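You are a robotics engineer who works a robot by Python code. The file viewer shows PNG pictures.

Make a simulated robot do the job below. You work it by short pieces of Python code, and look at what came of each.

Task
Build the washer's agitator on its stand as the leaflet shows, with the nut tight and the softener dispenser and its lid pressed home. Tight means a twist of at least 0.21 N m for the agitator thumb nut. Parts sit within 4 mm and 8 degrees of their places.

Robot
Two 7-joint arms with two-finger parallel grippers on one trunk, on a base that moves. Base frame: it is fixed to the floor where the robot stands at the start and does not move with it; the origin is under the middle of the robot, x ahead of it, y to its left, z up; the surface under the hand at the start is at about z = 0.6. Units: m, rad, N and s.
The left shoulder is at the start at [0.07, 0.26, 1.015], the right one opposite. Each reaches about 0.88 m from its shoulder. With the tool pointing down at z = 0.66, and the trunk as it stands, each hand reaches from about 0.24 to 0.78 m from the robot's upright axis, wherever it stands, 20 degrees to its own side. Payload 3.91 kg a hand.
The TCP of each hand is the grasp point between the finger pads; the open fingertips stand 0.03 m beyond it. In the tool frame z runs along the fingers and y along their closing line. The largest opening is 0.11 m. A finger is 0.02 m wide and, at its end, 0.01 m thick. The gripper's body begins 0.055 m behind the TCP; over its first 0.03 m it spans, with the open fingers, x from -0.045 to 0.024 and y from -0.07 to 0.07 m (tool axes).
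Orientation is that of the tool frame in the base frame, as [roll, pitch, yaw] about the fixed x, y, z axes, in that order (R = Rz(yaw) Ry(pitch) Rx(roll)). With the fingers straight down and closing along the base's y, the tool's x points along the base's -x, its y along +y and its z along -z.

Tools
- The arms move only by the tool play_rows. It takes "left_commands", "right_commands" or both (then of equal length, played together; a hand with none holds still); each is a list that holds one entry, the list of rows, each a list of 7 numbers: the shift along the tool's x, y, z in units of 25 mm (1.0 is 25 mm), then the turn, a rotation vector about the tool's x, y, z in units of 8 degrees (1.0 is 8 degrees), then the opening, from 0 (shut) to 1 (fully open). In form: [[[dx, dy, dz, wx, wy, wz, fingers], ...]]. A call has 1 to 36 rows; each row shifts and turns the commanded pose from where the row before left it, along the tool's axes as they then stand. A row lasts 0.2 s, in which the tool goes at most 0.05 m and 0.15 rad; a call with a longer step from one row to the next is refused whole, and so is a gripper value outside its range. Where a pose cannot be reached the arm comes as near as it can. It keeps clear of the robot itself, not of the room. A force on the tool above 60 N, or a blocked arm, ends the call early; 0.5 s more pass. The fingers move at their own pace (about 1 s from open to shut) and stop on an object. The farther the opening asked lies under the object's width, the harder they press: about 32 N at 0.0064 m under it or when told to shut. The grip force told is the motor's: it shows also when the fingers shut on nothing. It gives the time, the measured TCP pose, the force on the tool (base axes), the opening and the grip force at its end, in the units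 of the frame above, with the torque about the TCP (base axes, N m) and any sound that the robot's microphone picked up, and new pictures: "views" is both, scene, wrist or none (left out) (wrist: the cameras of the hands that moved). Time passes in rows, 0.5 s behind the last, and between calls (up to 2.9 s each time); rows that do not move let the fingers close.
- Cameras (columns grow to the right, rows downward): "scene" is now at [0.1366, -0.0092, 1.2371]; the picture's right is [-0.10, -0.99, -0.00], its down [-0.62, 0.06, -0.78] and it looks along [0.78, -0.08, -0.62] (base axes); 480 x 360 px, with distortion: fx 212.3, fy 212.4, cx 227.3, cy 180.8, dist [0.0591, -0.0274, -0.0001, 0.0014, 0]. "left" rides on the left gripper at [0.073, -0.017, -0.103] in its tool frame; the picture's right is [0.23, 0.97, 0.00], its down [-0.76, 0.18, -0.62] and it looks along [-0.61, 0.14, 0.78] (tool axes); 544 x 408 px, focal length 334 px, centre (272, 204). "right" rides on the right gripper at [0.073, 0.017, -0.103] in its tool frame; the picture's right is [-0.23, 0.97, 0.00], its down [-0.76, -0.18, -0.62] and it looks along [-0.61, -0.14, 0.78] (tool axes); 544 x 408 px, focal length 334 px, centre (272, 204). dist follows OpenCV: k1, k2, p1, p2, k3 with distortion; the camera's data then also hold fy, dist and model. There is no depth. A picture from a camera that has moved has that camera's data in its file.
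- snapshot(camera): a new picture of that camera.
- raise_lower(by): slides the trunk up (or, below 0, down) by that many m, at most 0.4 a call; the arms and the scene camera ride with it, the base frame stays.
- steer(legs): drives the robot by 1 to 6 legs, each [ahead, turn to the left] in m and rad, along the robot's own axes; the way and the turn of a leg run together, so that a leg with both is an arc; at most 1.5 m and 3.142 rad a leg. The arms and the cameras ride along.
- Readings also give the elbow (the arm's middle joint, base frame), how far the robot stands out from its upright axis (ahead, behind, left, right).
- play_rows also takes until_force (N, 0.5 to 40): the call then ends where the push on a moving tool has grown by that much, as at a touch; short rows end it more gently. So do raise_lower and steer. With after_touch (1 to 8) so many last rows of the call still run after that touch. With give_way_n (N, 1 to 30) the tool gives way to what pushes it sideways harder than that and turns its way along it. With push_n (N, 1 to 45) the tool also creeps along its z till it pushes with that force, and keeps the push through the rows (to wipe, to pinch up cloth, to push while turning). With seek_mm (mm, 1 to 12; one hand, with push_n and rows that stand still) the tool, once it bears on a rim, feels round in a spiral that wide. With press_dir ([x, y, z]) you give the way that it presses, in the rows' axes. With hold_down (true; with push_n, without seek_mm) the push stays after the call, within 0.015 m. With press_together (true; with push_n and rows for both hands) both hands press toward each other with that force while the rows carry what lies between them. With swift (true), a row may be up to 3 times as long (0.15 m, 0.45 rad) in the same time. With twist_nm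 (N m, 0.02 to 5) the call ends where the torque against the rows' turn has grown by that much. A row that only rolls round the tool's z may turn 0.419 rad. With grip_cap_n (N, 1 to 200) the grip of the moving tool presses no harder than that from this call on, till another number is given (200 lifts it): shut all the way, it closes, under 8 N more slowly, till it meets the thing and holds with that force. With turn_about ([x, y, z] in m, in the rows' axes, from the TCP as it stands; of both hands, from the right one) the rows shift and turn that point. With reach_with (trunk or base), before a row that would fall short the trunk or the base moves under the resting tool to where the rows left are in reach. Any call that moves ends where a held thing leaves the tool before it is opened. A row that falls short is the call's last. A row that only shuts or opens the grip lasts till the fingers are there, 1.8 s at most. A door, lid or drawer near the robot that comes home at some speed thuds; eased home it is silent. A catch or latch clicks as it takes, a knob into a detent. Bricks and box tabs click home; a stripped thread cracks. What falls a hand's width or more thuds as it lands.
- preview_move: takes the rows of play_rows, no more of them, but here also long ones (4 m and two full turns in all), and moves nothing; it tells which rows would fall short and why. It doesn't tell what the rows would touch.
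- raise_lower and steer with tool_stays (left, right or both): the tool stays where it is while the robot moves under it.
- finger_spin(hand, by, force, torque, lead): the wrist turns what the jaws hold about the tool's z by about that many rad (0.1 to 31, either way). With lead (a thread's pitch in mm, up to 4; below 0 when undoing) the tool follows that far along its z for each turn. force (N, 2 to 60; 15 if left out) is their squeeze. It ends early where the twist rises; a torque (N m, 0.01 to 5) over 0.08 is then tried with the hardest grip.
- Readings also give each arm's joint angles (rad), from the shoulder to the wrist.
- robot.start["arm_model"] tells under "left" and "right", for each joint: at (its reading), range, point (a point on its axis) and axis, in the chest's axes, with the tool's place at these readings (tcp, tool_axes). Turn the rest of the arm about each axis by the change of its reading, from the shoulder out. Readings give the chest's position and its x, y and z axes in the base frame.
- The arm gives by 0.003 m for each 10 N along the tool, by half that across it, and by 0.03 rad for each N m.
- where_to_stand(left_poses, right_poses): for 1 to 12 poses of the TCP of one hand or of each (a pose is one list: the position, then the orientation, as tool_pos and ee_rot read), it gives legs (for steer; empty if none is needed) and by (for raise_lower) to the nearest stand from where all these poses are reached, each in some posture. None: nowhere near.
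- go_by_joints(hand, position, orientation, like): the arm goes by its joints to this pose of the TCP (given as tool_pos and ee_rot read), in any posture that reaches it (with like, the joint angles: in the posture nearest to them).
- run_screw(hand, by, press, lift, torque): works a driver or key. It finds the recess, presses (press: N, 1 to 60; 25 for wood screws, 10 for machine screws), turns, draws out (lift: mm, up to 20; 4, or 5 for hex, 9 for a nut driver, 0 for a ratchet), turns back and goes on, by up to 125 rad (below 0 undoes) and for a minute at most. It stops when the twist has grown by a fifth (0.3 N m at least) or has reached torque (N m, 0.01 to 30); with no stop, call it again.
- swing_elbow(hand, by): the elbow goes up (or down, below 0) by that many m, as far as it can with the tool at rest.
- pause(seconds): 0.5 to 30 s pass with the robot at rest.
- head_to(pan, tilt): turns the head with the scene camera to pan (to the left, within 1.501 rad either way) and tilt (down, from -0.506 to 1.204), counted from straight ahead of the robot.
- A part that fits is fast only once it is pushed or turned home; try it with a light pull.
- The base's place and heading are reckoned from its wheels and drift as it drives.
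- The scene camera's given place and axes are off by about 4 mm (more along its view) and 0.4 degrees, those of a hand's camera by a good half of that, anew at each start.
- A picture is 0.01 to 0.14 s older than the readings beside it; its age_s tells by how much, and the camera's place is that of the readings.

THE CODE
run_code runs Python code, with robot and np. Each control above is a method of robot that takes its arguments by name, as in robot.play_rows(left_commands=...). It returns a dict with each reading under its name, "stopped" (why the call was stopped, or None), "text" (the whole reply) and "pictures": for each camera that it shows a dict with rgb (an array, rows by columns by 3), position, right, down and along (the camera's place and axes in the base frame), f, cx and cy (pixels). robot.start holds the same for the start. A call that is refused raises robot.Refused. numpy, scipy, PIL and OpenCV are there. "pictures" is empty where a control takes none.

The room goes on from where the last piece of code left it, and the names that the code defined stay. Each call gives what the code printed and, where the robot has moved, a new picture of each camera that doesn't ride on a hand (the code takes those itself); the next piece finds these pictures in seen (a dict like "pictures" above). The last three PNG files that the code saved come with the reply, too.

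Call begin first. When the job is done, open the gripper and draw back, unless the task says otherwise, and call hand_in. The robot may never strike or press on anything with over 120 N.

Request:
begin()

```text
The code runs in /workdir/runs/start0.
time_s: 0.0
left_tool_pos: [0.5268, -0.0055, 1.0156]
left_ee_rot: [3.141, 0.0, 3.141]
left_ft_force: [-0.2, -0.4, -0.3]
left_torque: [-0.02, 0.01, -0.03]
left_grip_width: 0.1098
left_finger_force: 0.0
left_joint angles: [2.524, -0.194, -2.393, 1.382, -0.644, 1.086, -3.004]
left_elbow: [0.3011, 0.1695, 1.3014]
right_tool_pos: [0.3632, -0.5195, 1.0101]
right_ee_rot: [-3.141, 0.0, 3.141]
right_ft_force: [0.5, 0.3, -0.2]
right_torque: [0.0, 0.01, -0.04]
right_grip_width: 0.1099
right_finger_force: 0.1
right_joint angles: [-0.047, 2.321, 0.162, 1.911, -1.354, 0.728, 2.077]
right_elbow: [0.1122, -0.5335, 1.2761]
trunk travel left (down, up): [-0.525, 0.415]
robot x, y, heading: [0.0013, 0.0045, -0.003]
stands out: [0.573, 0.284, 0.327, 0.615]
chest position: [0.0001, -0.0006, 1.014]
chest axes: [[1.0, 0.0, -0.0001], [0.0, 1.0, 0.0002], [0.0001, -0.0002, 1.0]]
head pan, tilt: [-0.103, 0.672]
at 0 s; pictures: scene
```

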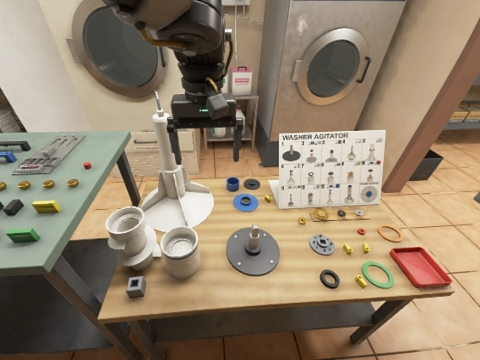

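```python
from PIL import Image
import cv2, json
print(robot.start.keys())
print(robot.start['text'] if 'text' in robot.start else '')
print(robot.start['arm_model'])
def save(p,name,s=2):
    im=Image.fromarray(p['rgb']); im=im.resize((im.width*s,im.height*s),Image.LANCZOS); im.save(name)
for c in ['scene','left','right']:
    r=robot.snapshot(camera=c)
    p=r['pictures'][c]
    print({k:v for k,v in p.items() if k!='rgb'})
    save(p,c+'.png',3 if c=='scene' else 2)
```

```text
dict_keys(['stopped', 'text', 'time_s', 'left_tool_pos', 'left_ee_rot', 'left_ft_force', 'left_torque', 'left_grip_width', 'left_finger_force', 'left_joint angles', 'left_elbow', 'right_tool_pos', 'right_ee_rot', 'right_ft_force', 'right_torque', 'right_grip_width', 'right_finger_force', 'right_joint angles', 'right_elbow', 'trunk travel left (down, up)', 'robot x, y, heading', 'stands out', 'chest position', 'chest axes', 'head pan, tilt', 'pictures', 'arm_model'])
time_s: 0.0
left_tool_pos: [0.5268, -0.0055, 1.0156]
left_ee_rot: [3.141, 0.0, 3.141]
left_ft_force: [-0.2, -0.4, -0.3]
left_torque: [-0.02, 0.01, -0.03]
left_grip_width: 0.1098
left_finger_force: 0.0
left_joint angles: [2.524, -0.194, -2.393, 1.382, -0.644, 1.086, -3.004]
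left_elbow: [0.3011, 0.1695, 1.3014]
right_tool_pos: [0.3632, -0.5195, 1.0101]
right_ee_rot: [-3.141, 0.0, 3.141]
right_ft_force: [0.5, 0.3, -0.2]
right_torque: [0.0, 0.01, -0.04]
right_grip_width: 0.1099
right_finger_force: 0.1
right_joint angles: [-0.047, 2.321, 0.162, 1.911, -1.354, 0.728, 2.077]
right_elbow: [0.1122, -0.5335, 1.2761]
trunk travel left (down, up): [-0.525, 0.415]
robot x, y, heading: [0.0013, 0.0045, -0.003]
stands out: [0.573, 0.284, 0.327, 0.615]
chest position: [0.0001, -0.0006, 1.014]
chest axes: [[1.0, 0.0, -0.0001], [0.0, 1.0, 0.0002], [0.0001, -0.0002, 1.0]]
head pan, tilt: [-0.103, 0.672]
{'left': {'at': [2.52305, -0.19303, -2.39285, 1.383, -0.64438, 1.08594, -3.00389], 'range': [[-1.15192, 2.96706], [-0.40143, 2.56563], [-2.56563, 2.56563], [0.03491, 2.51327], [-1.46608, 1.46608], [-2.00713, 2.00713], [-3.00197, 3.00197]], 'point': [[0.0699, 0.188, 0.0], [0.0699, 0.2604, 0.0], [0.1345, 0.2386, 0.0908], [0.3013, 0.1671, 0.2862], [0.4591, 0.0045, 0.2272], [0.5271, -0.0049, 0.1911], [0.5271, -0.0049, 0.1361]], 'axis': [[0.0, -1.0, 0.0002], [-0.8148, 0.0001, 0.5798], [-0.569, 0.1917, -0.7997], [0.6361, 0.7189, -0.2803], [-0.4616, 0.0635, -0.8848], [0.1372, 0.9906, -0.0004], [0.0, 0.0004, 1.0]], 'slides': [False, False, False, False, False, False, False], 'tcp': [0.5271, -0.005, 0.0011], 'tool_axes': [[-1.0, -0.0001, 0.0], [-0.0001, 1.0, -0.0004], [0.0, -0.0004, -1.0]]}, 'right': {'at': [-0.04747, 2.32129, 0.16249, 1.91131, -1.35455, 0.72833, 2.07729], 'range': [[-1.15192, 2.96706], [-0.40143, 2.56563], [-2.56563, 2.56563], [0.03491, 2.51327], [-1.46608, 1.46608], [-2.00713, 2.00713], [-3.00197, 3.00197]], 'point': [[0.0699, -0.1875, 0.0001], [0.0699, -0.2599, 0.0001], [0.0735, -0.3429, 0.0775], [0.1128, -0.5332, 0.2602], [0.3384, -0.4726, 0.2437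], [0.3634, -0.5178, 0.1858], [0.3634, -0.5178, 0.1308]], 'axis': [[0.0, -1.0, 0.0002], [-0.9989, 0.0, 0.0473], [0.0322, -0.7312, 0.6814], [-0.1274, 0.6732, 0.7284], [0.3615, -0.6524, 0.6661], [0.8748, 0.4845, -0.0002], [0.0001, -0.0007, -1.0]], 'slides': [False, False, False, False, False, False, False], 'tcp': [0.3634, -0.5179, -0.0042], 'tool_axes': [[-1.0, 0.0008, -0.0001], [0.0008, 1.0, -0.0007], [0.0001, -0.0007, -1.0]]}}
{'position': array([ 0.1366, -0.0092,  1.2371]), 'right': array([-1.025e-01, -9.947e-01, -2.000e-04]), 'down': array([-0.6197,  0.064 , -0.7823]), 'along': array([ 0.7781, -0.08  , -0.623 ]), 'f': 212.3, 'cx': 227.3, 'cy': 180.8, 'fy': 212.4, 'dist': array([ 0.0591, -0.0274, -0.0001,  0.0014,  0.    ]), 'model': 'radial', 'age_s': 0.046}
{'position': array([ 0.455 , -0.0229,  1.1194]), 'right': array([-0.2273,  0.9738,  0.0013]), 'down': array([0.7626, 0.1771, 0.6221]), 'along': array([ 0.6057,  0.1424, -0.7829]), 'f': 333.6, 'cx': 272.0, 'cy': 204.0, 'age_s': 0.016}
{'position': array([ 0.29  , -0.5001,  1.1127]), 'right': array([ 2.284e-01,  9.736e-01, -8.000e-04]), 'down': array([ 0.7612, -0.1781,  0.6237]), 'along': array([ 0.607 , -0.143 , -0.7817]), 'f': 333.6, 'cx': 272.0, 'cy': 204.0, 'age_s': 0.028}
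at 0 s; pictures: scene.png, left.png, right.png
```

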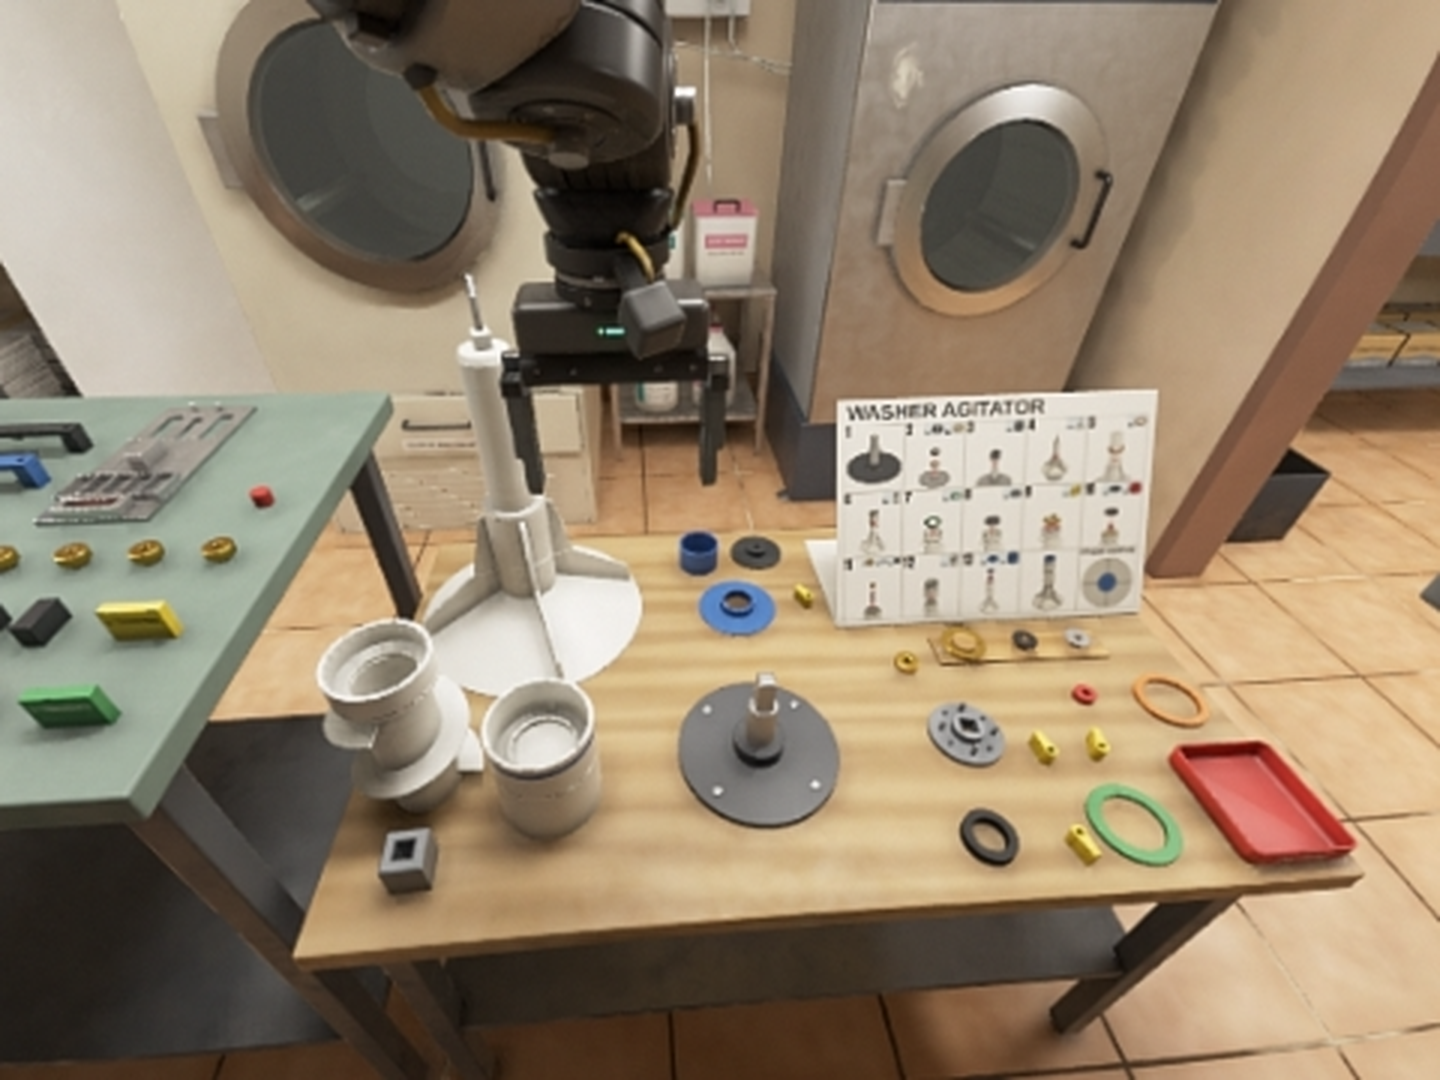

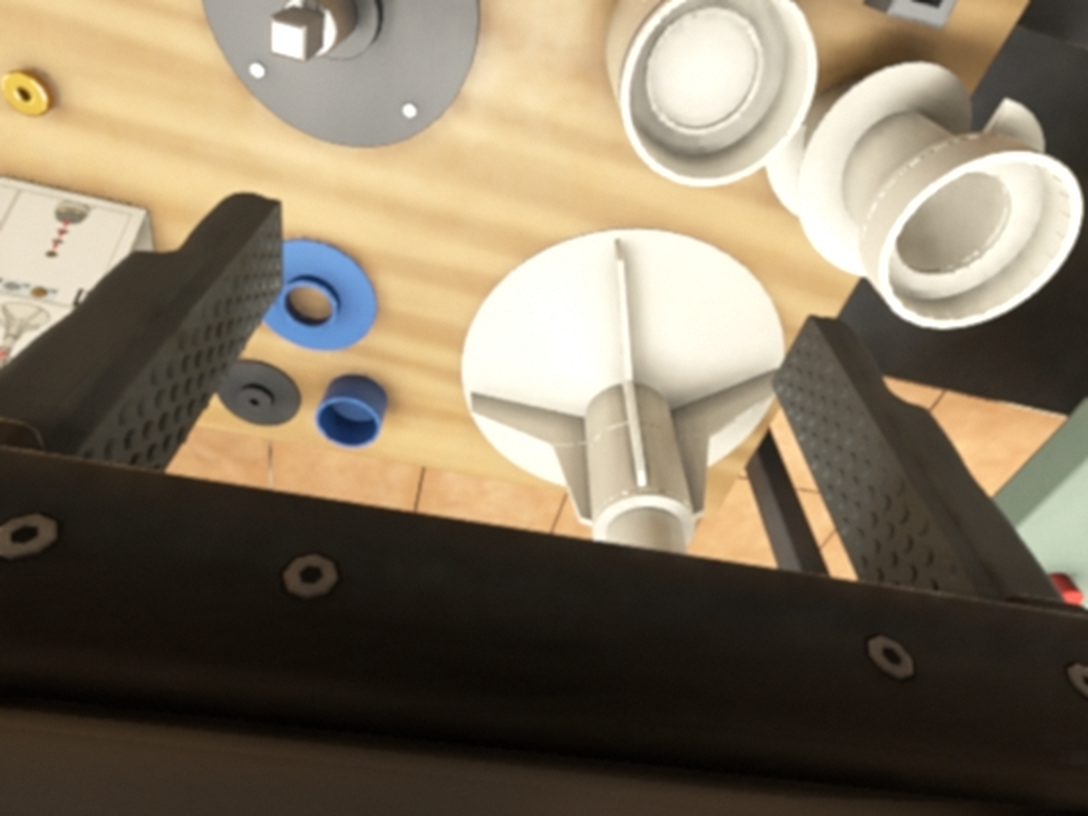

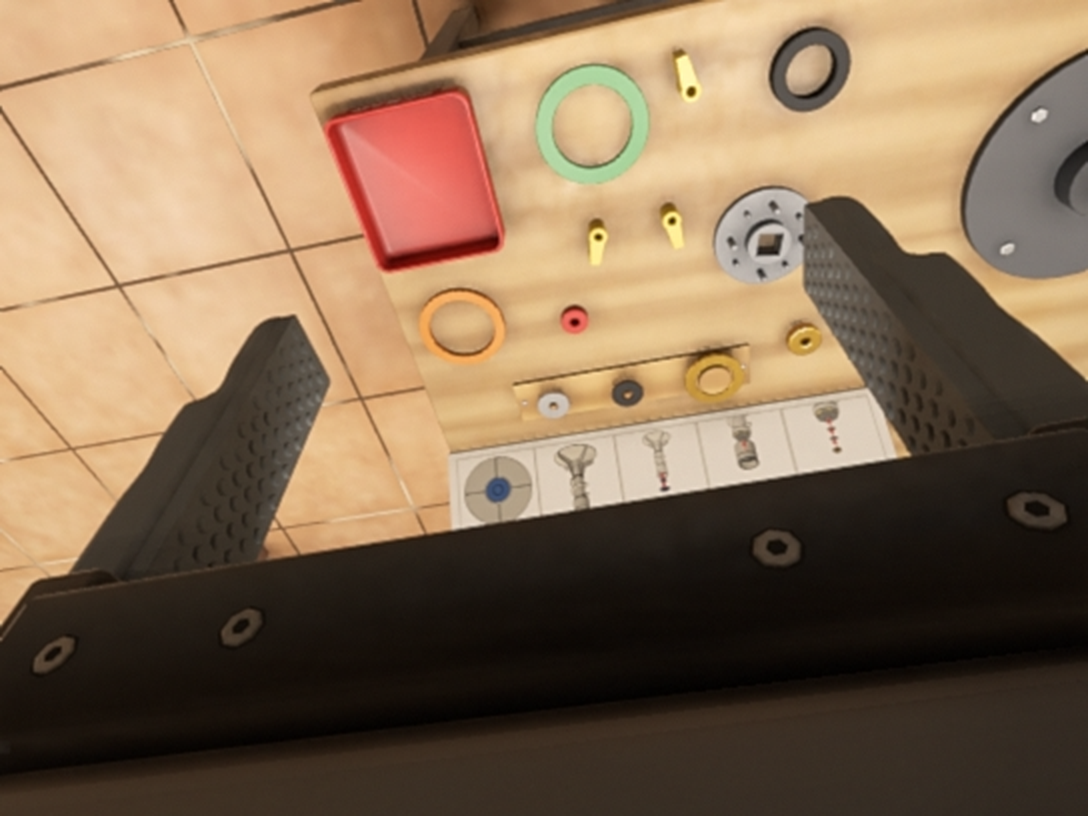

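```python
from scipy.spatial.transform import Rotation as Rot
np.set_printoptions(precision=4,suppress=True,linewidth=160)
S={'last':robot.start}
def upd(r):
    S['last']=r; return r
def Rof(rpy): return Rot.from_euler('xyz',rpy).as_matrix()
def pose(h,r=None):
    r=r or S['last']
    return np.array(r[h+'_tool_pos'],float),Rof(r[h+'_ee_rot'])
def ray(p,u,v):
    x=(u-p['cx'])/p['f']; y=(v-p['cy'])/p.get('fy',p['f'])
    if 'dist' in p:
        K=np.array([[p['f'],0,p['cx']],[0,p['fy'],p['cy']],[0,0,1]])
        x,y=cv2.undistortPoints(np.array([[[u,v]]],float),K,np.array(p['dist']))[0,0]
    d=np.array(p['along'])+x*np.array(p['right'])+y*np.array(p['down'])
    return np.array(p['position']),d/np.linalg.norm(d)
def onz(p,u,v,z):
    o,d=ray(p,u,v); return o+d*(z-o[2])/d[2]
def proj(p,X):
    X=np.atleast_2d(X)-p['position']
    x=X@p['right']/(X@p['along']); y=X@p['down']/(X@p['along'])
    if 'dist' in p:
        k1,k2,p1,p2,k3=p['dist']; r2=x*x+y*y; k=1+k1*r2+k2*r2**2
        x,y=x*k+2*p1*x*y+p2*(r2+2*x*x), y*k+p1*(r2+2*y*y)+2*p2*x*y
    return np.stack([p['cx']+p['f']*x,p['cy']+p.get('fy',p['f'])*y],1)
def tri(obs):
    A=np.zeros((3,3));b=np.zeros(3)
    for p,u,v in obs:
        o,d=ray(p,u,v);M=np.eye(3)-np.outer(d,d);A+=M;b+=M@o
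    X=np.linalg.solve(A,b)
    return X,[float(np.linalg.norm(np.cross(X-ray(p,u,v)[0],ray(p,u,v)[1]))) for p,u,v in obs]
P={}
def snap(c,name=None):
    p=robot.snapshot(camera=c)['pictures'][c]
    if name: P[name]=p
    return p
s0=snap('scene','s0'); l0=snap('left','l0'); r0=snap('right','r0')
pts={'stand':(759,752),'agit':(533,615),'cup':(548,795),'auger':(420,785),'sq':(405,875),'bluecap':(698,560),'blackdisc':(755,553),'bluering':(737,608),'dog4':(803,596),'brassnut':(906,662),'brassring':(963,645),'blackw':(1024,640),'steelw':(1078,639),'red':(1085,694),'orange':(1171,700),'cam':(966,735),'dog1':(1043,747),'dog2':(1098,744),'dog3':(1083,844),'blackring':(989,836),'green':(1133,824),'tray':(1262,800),'leafBL':(838,625),'leafBR':(1140,612),'tFL':(297,957),'tFR':(1362,873)}
for k,(u,v) in pts.items(): print(k,onz(s0,u/3-.33,v/3-.33,0.6))
print(tri([(s0,1085/3,694/3),(r0,574/2,320/2)]))
print(tri([(s0,906/3,662/3),(r0,804/2,339/2),(l0,25/2,93/2)]))
print(tri([(s0,766/3,681/3),(l0,290/2,38/2)]))
```

```text
stand [ 0.5465 -0.1378  0.6   ]
agit [0.7935 0.1348 0.6   ]
cup [0.5189 0.0964 0.6   ]
auger [0.546  0.2338 0.6   ]
sq [0.4518 0.227  0.6   ]
bluecap [ 0.8887 -0.1101  0.6   ]
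blackdisc [ 0.8965 -0.2014  0.6   ]
bluering [ 0.7777 -0.1525  0.6   ]
dog4 [ 0.7926 -0.2517  0.6   ]
brassnut [ 0.6582 -0.3523  0.6   ]
brassring [ 0.6795 -0.4375  0.6   ]
blackw [ 0.6806 -0.5208  0.6   ]
steelw [ 0.6758 -0.5915  0.6   ]
red [ 0.5895 -0.5472  0.6   ]
orange [ 0.5719 -0.6425  0.6   ]
cam [ 0.5464 -0.3789  0.6   ]
dog1 [ 0.5237 -0.4572  0.6   ]
dog2 [ 0.522  -0.5201  0.6   ]
dog3 [ 0.4159 -0.4361  0.6   ]
blackring [ 0.4315 -0.3482  0.6   ]
green [ 0.4308 -0.498   0.6   ]
tray [ 0.4432 -0.6469  0.6   ]
leafBL [ 0.731  -0.2849  0.6   ]
leafBR [ 0.7158 -0.704   0.6   ]
tFL [0.3915 0.3034 0.6   ]
tFR [ 0.3639 -0.6826  0.6   ]
(array([ 0.5896, -0.545 ,  0.6044]), [0.003906996385737115, 0.003906996385737044])
(array([ 0.6529, -0.3499,  0.6109]), [0.004316657905968974, 0.002494177263231032, 0.0024377336958822915])
(array([ 0.5512, -0.1391,  0.716 ]), [0.0004793999430958451, 0.00047939994309583963])
at 0 s; pictures: none, as the robot has not moved
```

```python
OPEN={'left':1.0,'right':1.0}
def Rz(a): return Rot.from_euler('z',a,degrees=True).as_matrix()
def Ry(a): return Rot.from_euler('y',a,degrees=True).as_matrix()
def Rx(a): return Rot.from_euler('x',a,degrees=True).as_matrix()
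R0=np.diag([-1.,1,-1])
def down(yaw=0,tilt=0):
    # tilt>0: fingers lean forward (toward the tool's -x)
    return Rz(yaw)@Ry(-tilt)@R0
def mkrows(p0,Ra,p1,Rb,op,step=0.03,astep=0.12,n=None):
    rv=Rot.from_matrix(Ra.T@Rb).as_rotvec()
    if n is None: n=int(max(1,np.ceil(np.linalg.norm(p1-p0)/step),np.ceil(np.linalg.norm(rv)/astep)))
    rows=[];R=Ra.copy()
    for i in range(n):
        d=R.T@((p1-p0)/n)
        rows.append(list(d/0.025)+list(rv/n/np.radians(8))+[op])
        R=R@Rot.from_rotvec(rv/n).as_matrix()
    return [[float(x) for x in r] for r in rows]
def play(h,rows,**kw):
    r=robot.play_rows(**{h+'_commands':[rows]},**kw); upd(r)
    OPEN[h]=rows[-1][6]
    return r
def brief(h,r=None):
    r=r or S['last']; p,R=pose(h,r)
    extra=[l for l in r['text'].split('\n') if not any(l.startswith(k) for k in ['time_s','left_','right_','trunk','robot x','stands','chest','head'])]
    print(h,'p',p,'z',R[:,2],'yaw %.1f'%np.degrees(np.arctan2(-R[0,1],R[1,1])),'F',r[h+'_ft_force'],'T',r[h+'_torque'],'w',r[h+'_grip_width'],r[h+'_finger_force'],'| stop:',r['stopped'],'|',' ; '.join(extra))
def move(h,p=None,R=None,op=None,step=0.03,astep=0.12,n=None,q=False,**kw):
    p0,Ra=pose(h)
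    p=p0 if p is None else np.array(p,float); R=Ra if R is None else R
    op=OPEN[h] if op is None else op
    rows=mkrows(p0,Ra,p,R,op,step,astep,n)
    for i in range(0,len(rows),36):
        r=play(h,rows[i:i+36],**kw)
        if r['stopped']: break
    if not q or r['stopped']: brief(h)
    return r
def preview(h,p,R):
    p0,Ra=pose(h)
    rows=mkrows(p0,Ra,np.array(p,float),R,OPEN[h],0.05,0.15)
    r=robot.preview_move(**{h+'_commands':[rows]}); print(r['text']); return r
def camof(h):
    return np.array([0.073,-0.017 if h=='left' else 0.017,-0.103])
preview('right',[0.50,-0.50,0.85],down(0,35))
```

```text
every row is in reach
at 0 s; pictures: scene
```

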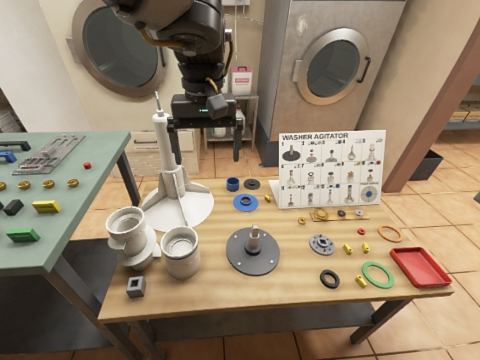

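```python
move('right',[0.52,-0.50,0.86],down(0,40))
p=snap('right','lf1')
def saverot(p,name,s=2):
    im=Image.fromarray(p['rgb'][::-1,::-1]); im=im.resize((im.width*s,im.height*s),Image.LANCZOS); im.save(name)
saverot(p,'a.png')
```

```text
right p [ 0.5205 -0.4968  0.862 ] z [ 0.6419 -0.0045 -0.7668] yaw -0.3 F [-0.1, 0.0, -0.4] T [-0.01, 0.04, 0.01] w 0.1099 0.1 | stop: None | right joints allow a turn about the tool's z of: [0.698, -5.411]
at 2 s; pictures: scene, a.png
```

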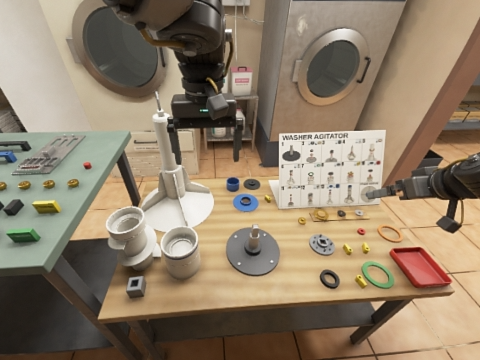

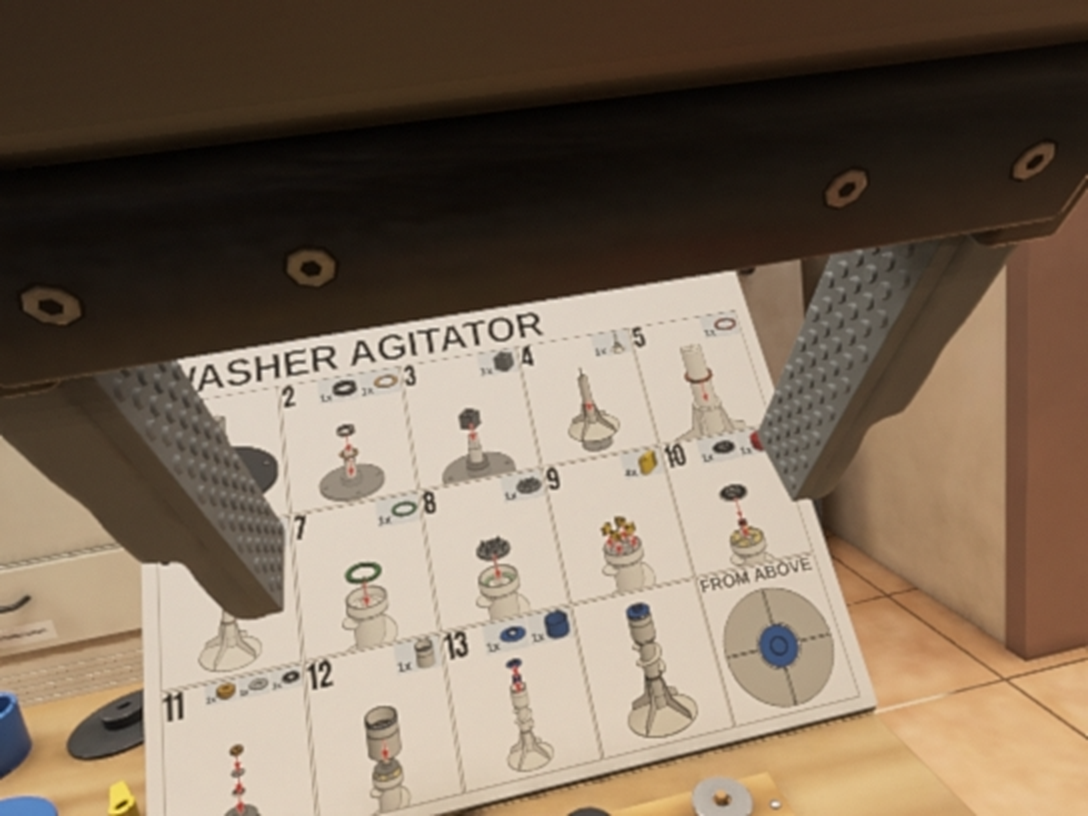

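```python
def unrot(u,v,s=2): return 543-((u+.5)/s-.5),407-((v+.5)/s-.5)
def un(u,v,s): return (u+.5)/s-.5,(v+.5)/s-.5
lf1=P['lf1']
TR=tri([(s0,*un(1158,391,3)),(lf1,*unrot(733,271))]);print(TR)
BR=tri([(s0,*un(1140,612,3)),(lf1,*unrot(875,708)),(r0,*un(449,454,2))]);print(BR)
BL=tri([(s0,*un(838,625,3)),(r0,*un(868,391,2)),(l0,*un(146,208,2))]);print(BL)
print(tri([(s0,*un(1107,582,3)),(lf1,*unrot(778,646)),(r0,*un(497,489,2))]))
print(tri([(s0,*un(1078,639,3)),(lf1,*unrot(722,798)),(r0,*un(554,405,2))]))
```

```text
(array([ 0.8493, -0.6969,  0.8673]), [0.0015637164701657361, 0.0015637164701661694])
(array([ 0.717 , -0.7021,  0.6039]), [0.003574046006424022, 0.00048290972218255416, 0.003109035218400674])
(array([ 0.7318, -0.2862,  0.6011]), [0.0018648127316453894, 0.004162280692916777, 0.002849019197703319])
(array([ 0.7405, -0.6547,  0.643 ]), [0.0037774971803640643, 0.001390388166403721, 0.002401552815737772])
(array([ 0.6706, -0.5818,  0.6149]), [0.00565777464924568, 0.0028234327927782197, 0.00315001071197829])
at 2 s; pictures: none, as the robot has not moved
```

```python
LBL=np.array([0.7318,-0.2862,0.603]);LBR=np.array([0.717,-0.7021,0.603]);LTR=np.array([0.8493,-0.6969,0.8673])
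ea=(LBR-LBL)/np.linalg.norm(LBR-LBL); eb=LTR-LBR; eb-=ea*(eb@ea); eb/=np.linalg.norm(eb); en=np.cross(ea,eb); print(ea,eb,en)
CAX={'right':np.array([[-0.2284,0.9736,0.0],[-0.7612,-0.1781,-0.6237],[-0.607,-0.143,0.7817]]),'left':np.array([[0.2273,0.9738,0.0],[-0.7626,0.1771,-0.6221],[-0.6057,0.1424,0.7829]])}
def toolray(h,u,v):
    d=CAX[h][2]+(u-272)/333.6*CAX[h][0]+(v-204)/333.6*CAX[h][1]; return d/np.linalg.norm(d)
def viewpose(h,X,R,dist,u=272,v=120):
    return np.array(X)-R@toolray(h,u,v)*dist-R@camof(h)
def rect(p,O,e1,e2,w,hh,s):
    # O top-left corner, e1 right, e2 down
    a,b=np.meshgrid((np.arange(int(w*s))+.5)/s,(np.arange(int(hh*s))+.5)/s)
    X=O+a.reshape(-1,1)*e1+b.reshape(-1,1)*e2
    uv=proj(p,X).astype(np.float32).reshape(a.shape+(2,))
    return cv2.remap(p['rgb'],uv[...,0],uv[...,1],cv2.INTER_CUBIC)
def panelc(i):
    row=2-(i-1)//5; col=(i-1)%5
    return LBL+ea*(0.049+0.0795*col)+eb*(0.05+0.083*row)
Rv=down(0,36)
def clear(p,R):
    pts=[p+R@np.array([x,y,z]) for x in(-.012,.012) for y in(-.07,.07) for z in (0.03,)]+[p+R@np.array([x,y,z]) for x in(-.045,.024) for y in(-.07,.07) for z in (-0.055,-0.085)]
    return min((q-LBL)@en for q in pts),min(q[2] for q in pts)
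for i in [5,1,15,11]:
    p=viewpose('right',panelc(i),Rv,0.19); print(i,p,clear(p,Rv)); preview('right',p,Rv)
```

```text
[-0.0356 -0.9994  0.    ] [ 0.4466 -0.0159  0.8946] [-0.894   0.0318  0.4469]
5 [ 0.7712 -0.6553  0.8508] (np.float64(0.02935424334479547), np.float64(0.8194377975625956))
right hand would fall short: row 5, 6 (row 5: joint 1 at its end (1 is at the shoulder); short by 0.005 m and 0.0 rad; no clear posture reaches the last pose from here; it does with the base 0.1 m ahead and 0.0 to the left; with reach_with the robot looks for a place from which the rows are in reach)
1 [ 0.7825 -0.3375  0.8508] (np.float64(0.029354243344795496), np.float64(0.8194377975625956))
right hand would fall short: row 7 (row 7: joint 1, 2 at its end (1 is at the shoulder); short by 0.041 m and 0.017 rad; another posture of the arm reaches the last pose; with reach_with the robot looks for a place from which the rows are in reach)
15 [ 0.6971 -0.6527  0.7023] (np.float64(0.02935424334479547), np.float64(0.670936234969926))
right hand would fall short: row 5, 6 (row 5: joint 1 at its end (1 is at the shoulder); short by 0.021 m and 0.0 rad; another posture of the arm reaches the last pose; with reach_with the robot looks for a place from which the rows are in reach)
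11 [ 0.7084 -0.3349  0.7023] (np.float64(0.029354243344795482), np.float64(0.670936234969926))
right hand would fall short: row 5, 6 (row 5: joint 1, 2 at its end (1 is at the shoulder); short by 0.012 m and 0.0 rad; another posture of the arm reaches the last pose; with reach_with the robot looks for a place from which the rows are in reach)
at 2 s; pictures: scene
```

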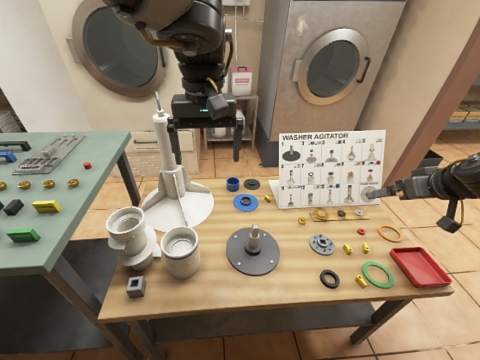

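```python
from scipy.optimize import least_squares
AM=robot.start['arm_model']
def fk(h,q,full=False):
    m=AM[h]; R=np.eye(3); t=np.zeros(3); pts=[]
    for i in range(7):
        a=np.array(m['axis'][i]); a=a/np.linalg.norm(a); c=np.array(m['point'][i])
        pts.append(R@c+t)
        th=q[i]-m['at'][i]; K=np.array([[0,-a[2],a[1]],[a[2],0,-a[0]],[-a[1],a[0],0]])
        Ri=np.eye(3)+np.sin(th)*K+(1-np.cos(th))*K@K
        t=t+R@(c-Ri@c); R=R@Ri
    p=R@np.array(m['tcp'])+t; Rt=R@np.array(m['tool_axes']).T
    return (p,Rt,np.array(pts)) if full else (p,Rt)
def chest(r=None):
    r=r or S['last']; return np.array(r['chest position']),np.array(r['chest axes']).T
def ik(h,p,R,ch=None,n=30,seed=0,q0=None):
    c,C=ch or chest(); pc=C.T@(np.array(p)-c); Rc=C.T@R
    rg=np.array(AM[h]['range']); mid=rg.mean(1); hw=(rg[:,1]-rg[:,0])/2
    def f(q,w):
        a,B=fk(h,q); return np.r_[(a-pc)*10,Rot.from_matrix(B@Rc.T).as_rotvec(),w*((q-mid)/hw)**3]
    rs=np.random.RandomState(seed); out=[]
    for k in range(n):
        q=mid+hw*rs.uniform(-.9,.9,7) if (q0 is None or k>0) else np.clip(q0,rg[:,0]+1e-3,rg[:,1]-1e-3)
        s=least_squares(f,q,args=(0.01,),bounds=(rg[:,0],rg[:,1]),max_nfev=60)
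        if np.linalg.norm(s.fun[:6])<0.01 and not any(np.abs(s.x-o[1]).max()<0.3 for o in out):
            mg=np.minimum(s.x-rg[:,0],rg[:,1]-s.x).min()
            out.append((mg,s.x,c+C@fk(h,s.x,True)[2][3]))
    return sorted(out,key=lambda o:-o[0])
print(S['last']['right_joint angles'],fk('right',S['last']['right_joint angles']),chest())
import time;t=time.time()
for i in [5,1,15,11]:
    p=viewpose('right',panelc(i),Rv,0.2)
    print(i)
    for o in ik('right',p,Rv,n=15): print('  %.2f'%o[0],o[1],o[2])
print(time.time()-t)
for h,p in [('right',[0.52,-0.45,0.63]),('right',[0.55,-0.14,0.75]),('left',[0.55,-0.14,0.75]),('left',[0.5,0.2,0.65])]:
    print(h,p)
    for o in ik(h,p,down(),n=15): print('  %.2f'%o[0],o[1],o[2])
```

```text
[-0.403, 1.955, 0.243, 2.075, -0.693, -0.225, 2.238] (array([ 0.5199, -0.4966, -0.1527]), array([[-0.7659,  0.0042,  0.6429],
       [ 0.0029,  1.    , -0.003 ],
       [-0.6429, -0.0004, -0.7659]])) (array([-0.0002, -0.0001,  1.0141]), array([[ 1.    ,  0.0001, -0.0002],
       [-0.0001,  1.    ,  0.0002],
       [ 0.0002, -0.0002,  1.    ]]))
5
1
  0.41 [ 1.0589  0.102   0.2682  1.1515 -0.7586 -1.6016  0.4727] [ 0.4119 -0.3068  0.8564]
  0.38 [ 1.698   0.5558 -1.6176  1.0487 -1.083  -0.2081  2.022 ] [ 0.4049 -0.4334  1.0558]
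  0.14 [ 1.7975 -0.2623  1.867   1.0663  1.0379 -0.1544 -2.3918] [ 0.4354 -0.1906  1.0894]
15
  0.70 [ 0.9477  0.426   0.7874  0.784  -0.2068 -1.303  -0.672 ] [ 0.355  -0.4365  0.8364]
  0.69 [ 1.081   0.3584  0.8939  0.7275  0.4695 -1.2482 -1.3847] [ 0.3841 -0.4155  0.8688]
  0.61 [ 0.9347  0.5659  0.5978  0.6443 -0.668  -1.1504 -0.1411] [ 0.3344 -0.4778  0.8508]
  0.52 [ 1.3679  0.883  -1.5245  0.5593 -0.7973  0.2097  1.3198] [ 0.3287 -0.5328  0.9625]
  0.46 [ 0.9896  0.6818  0.2941  0.4985 -0.8644 -0.9185  0.172 ] [ 0.3268 -0.5056  0.881 ]
  0.40 [ 1.3389  0.4368  1.3422  0.4332  0.9187 -0.784  -2.0659] [ 0.3926 -0.4476  0.9454]
11
  0.48 [ 1.2722  0.7277 -1.3374  1.4109 -0.9851 -0.5574  1.9976] [ 0.361  -0.4893  0.9322]
  0.48 [ 0.6616  0.0786  0.2964  1.4492 -0.7801 -1.4776  0.4785] [ 0.3245 -0.2989  0.7355]
  0.09 [ 0.9757 -0.3113  0.6799  1.3346  1.2872 -1.0972 -1.8573] [ 0.3865 -0.1628  0.829 ]
  0.04 [ 1.6459 -0.3641  2.0442  1.4407  0.8318 -0.4277 -2.6106] [ 0.4332 -0.1511  1.0275]
7.119964361190796
right [0.52, -0.45, 0.63]
  0.31 [ 1.522   0.9064 -1.9446  1.4819 -1.1575  0.0061  2.153 ] [ 0.3249 -0.5402  0.9906]
  0.05 [ 1.539  -0.1096  1.977   1.4814  1.1606  0.0044 -2.9502] [ 0.4484 -0.2471  0.9901]
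right [0.55, -0.14, 0.75]
  0.10 [ 1.8212  0.2675 -2.0151  1.6094 -1.1849  0.2273  2.9026] [ 0.4338 -0.3331  1.0937]
left [0.55, -0.14, 0.75]
left [0.5, 0.2, 0.65]
  0.13 [ 1.5963  0.4518 -1.9907  1.7707 -1.1655 -0.0562  2.8732] [0.4228 0.4    1.0105]
at 2 s; pictures: none, as the robot has not moved
```

```python
def rpy(R): return [float(x) for x in Rot.from_matrix(R).as_euler('xyz')]
def gj(h,p,R,like=None):
    kw={} if like is None else {'like':[float(x) for x in like]}
    r=upd(robot.go_by_joints(hand=h,position=[float(x) for x in p],orientation=rpy(R),**kw)); brief(h); print(r[h+'_joint angles'],r[h+'_elbow']); return r
gj('right',[0.58,-0.5,0.88],Rv,[1.3,0.9,-1.4,1.6,-0.9,-0.4,1.9])
for i in [5,1,15,11]:
    p=viewpose('right',panelc(i),Rv,0.2); print(i,p,clear(p,Rv)); preview('right',p,Rv)
```

```text
right p [ 0.5803 -0.5007  0.8799] z [ 0.5883  0.0031 -0.8086] yaw 0.0 F [1.1, -0.5, 0.1] T [0.01, 0.01, -0.01] w 0.1099 0.2 | stop: None | 
[1.623, 1.225, -1.316, 1.761, -1.314, -0.234, 2.053] [0.2266, -0.6061, 1.031]
5 [ 0.7626 -0.6544  0.8558] (np.float64(0.03931472214617613), np.float64(0.8244352295893776))
right hand would fall short: row 5 (row 5: joint 3 at its end (1 is at the shoulder); short by 0.019 m and 0.0 rad; no clear posture reaches the last pose from here; it does with the base 0.1 m ahead and 0.0 to the left; it does with the tool turned by [-0.297, -0.367, -0.209] rad about the base axes; with reach_with the robot looks for a place from which the rows are in reach)
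1 [ 0.7739 -0.3366  0.8558] (np.float64(0.03931472214617616), np.float64(0.8244352295893776))
every row is in reach
15 [ 0.6885 -0.6517  0.7073] (np.float64(0.03931472214617613), np.float64(0.6759336669967081))
every row is in reach
11 [ 0.6998 -0.3339  0.7073] (np.float64(0.039314722146176144), np.float64(0.6759336669967081))
every row is in reach
at 7 s; pictures: scene
```

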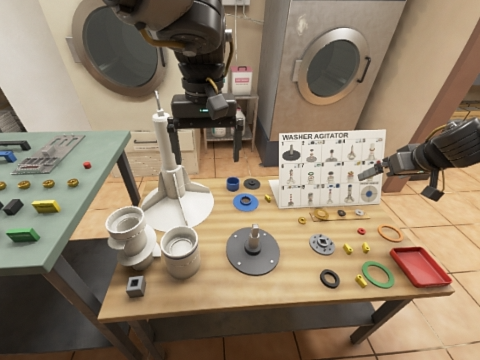

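```python
PAN={}
for i in [4,3,2,1,6,7,8,9,10,15,14,13,12,11]:
    Ri=Rv; d=0.2
    if i==10: Ri=down(-15,42)
    p=viewpose('right',panelc(i),Ri,d)
    assert clear(p,Ri)[0]>0.02,(i,clear(p,Ri))
    r=move('right',p,Ri,q=True)
    if r['stopped']: break
    pic=snap('right','pan%d'%i)
    PAN[i]=rect(pic,panelc(i)-ea*0.047+eb*0.05,ea,-eb,0.094,0.1,6000)
move('right',[0.6,-0.45,0.82],Rv)
def sheet(ids,name):
    ims=[PAN[i] for i in ids]
    while len(ims)%2: ims.append(np.zeros_like(ims[0]))
    Image.fromarray(np.vstack([np.hstack(ims[k:k+2]) for k in range(0,len(ims),2)])).save(name)
sheet([1,2,3,4],'a.png');sheet([6,7,8,9],'b.png');sheet([10,11,12,13],'c.png')
```

```text
right p [ 0.5992 -0.4472  0.8211] z [ 0.5835 -0.0041 -0.8121] yaw -0.0 F [1.2, -1.1, 0.0] T [0.02, -0.03, -0.03] w 0.1099 0.0 | stop: None | right joints allow a turn about the tool's z of: [0.873, -5.236]
at 26 s; pictures: scene, a.png, b.png, c.png
```

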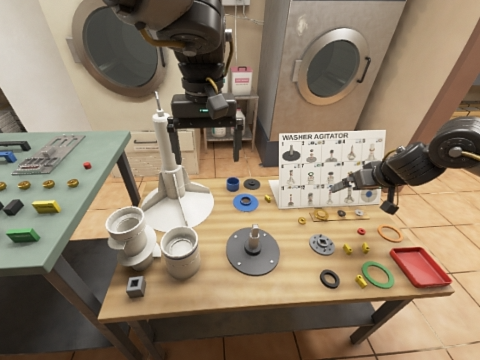

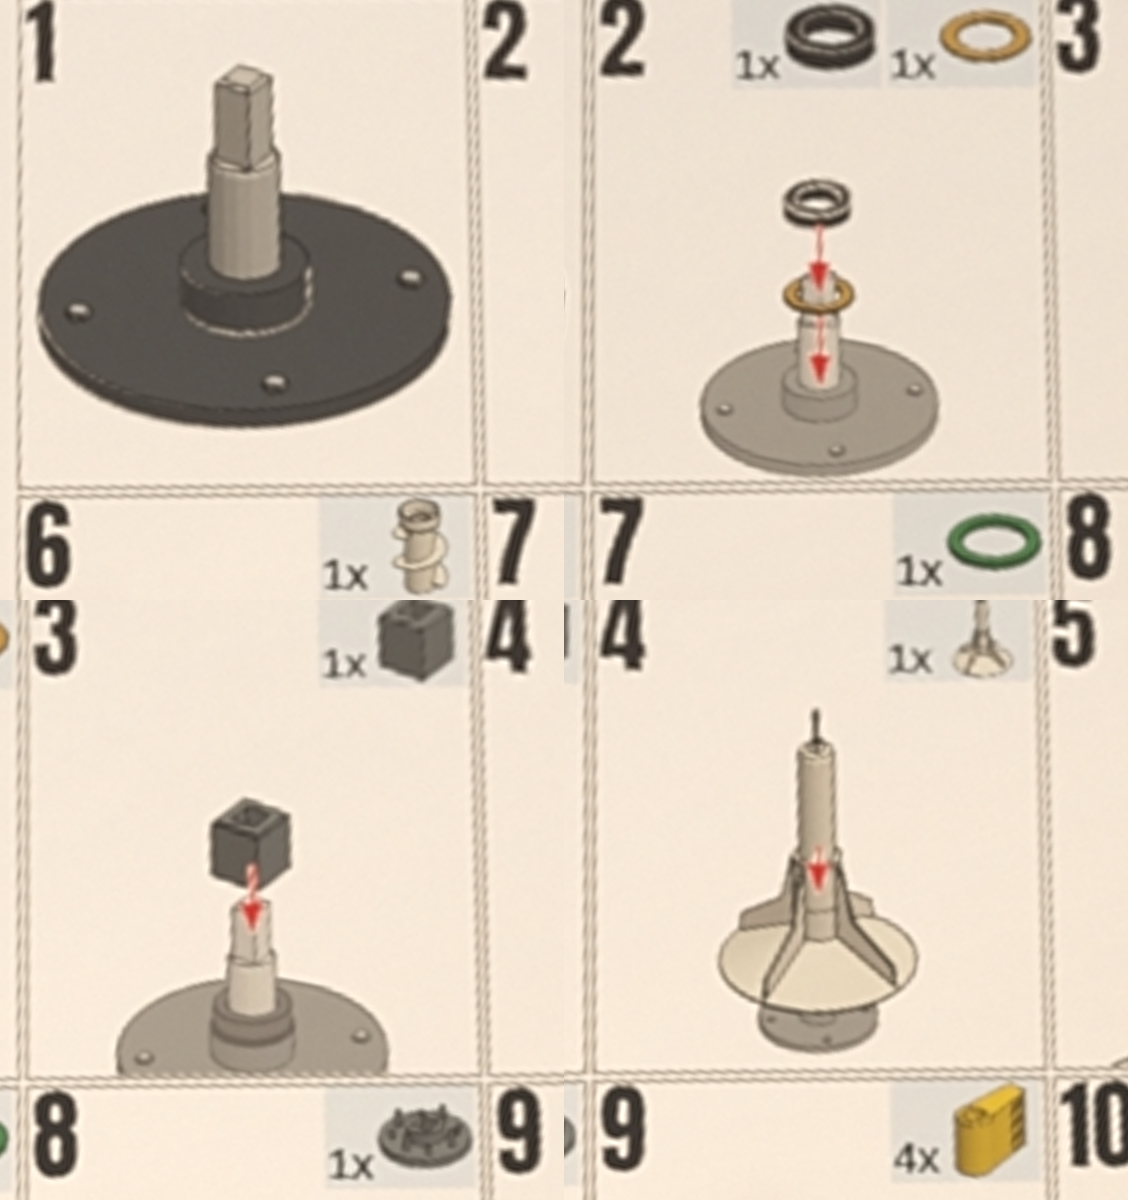

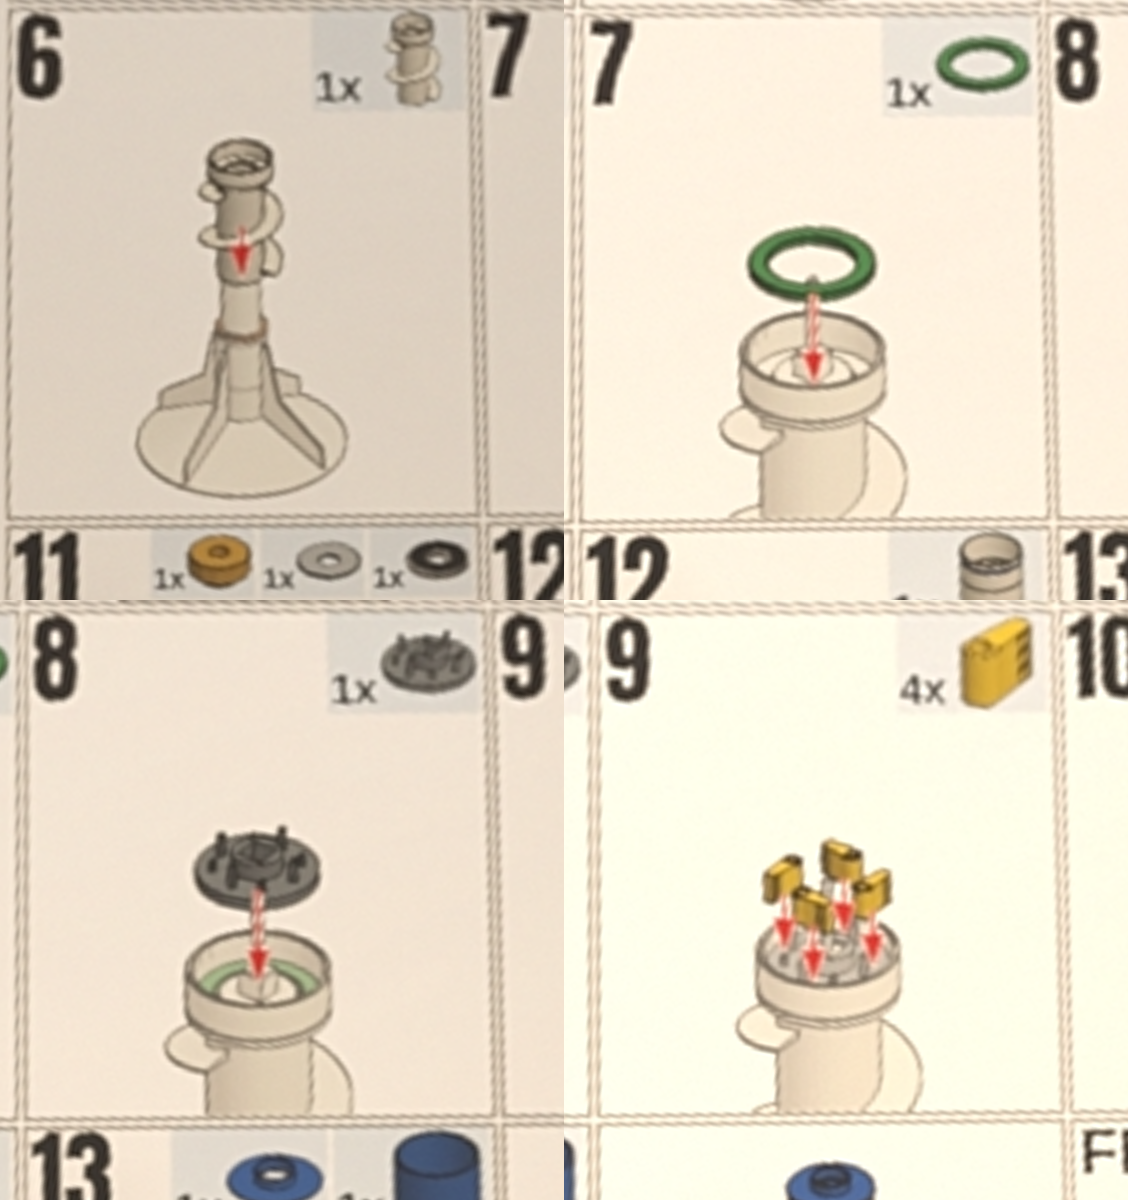

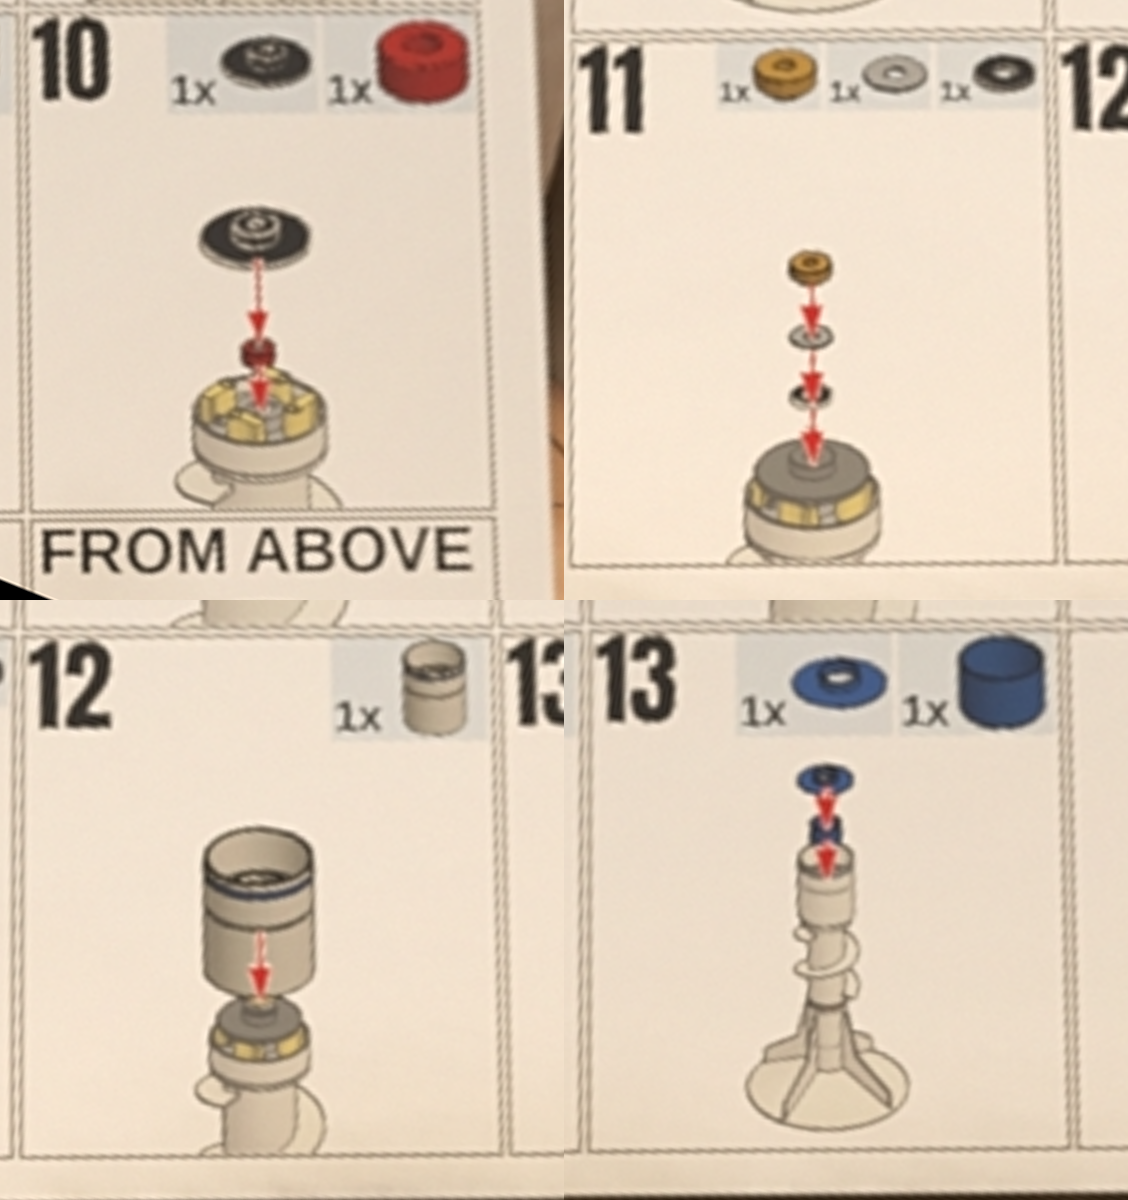

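```python
PAN[5]=rect(P['pan4'],panelc(5)-ea*0.047+eb*0.055,ea,-eb,0.094,0.1,6000)
PAN[16]=rect(P['lf1'],panelc(5)-ea*0.047+eb*0.055,ea,-eb,0.094,0.1,6000)
sheet([5,16,14,15],'a.png')
Image.fromarray(rect(P['pan9'],panelc(9)-ea*0.025+eb*0.015,ea,-eb,0.04,0.045,22000)).save('b.png')
Image.fromarray(rect(P['pan10'],panelc(10)-ea*0.03+eb*0.0,ea,-eb,0.04,0.04,22000)).save('c.png')
```

```text
at 26 s; pictures: a.png, b.png, c.png
```

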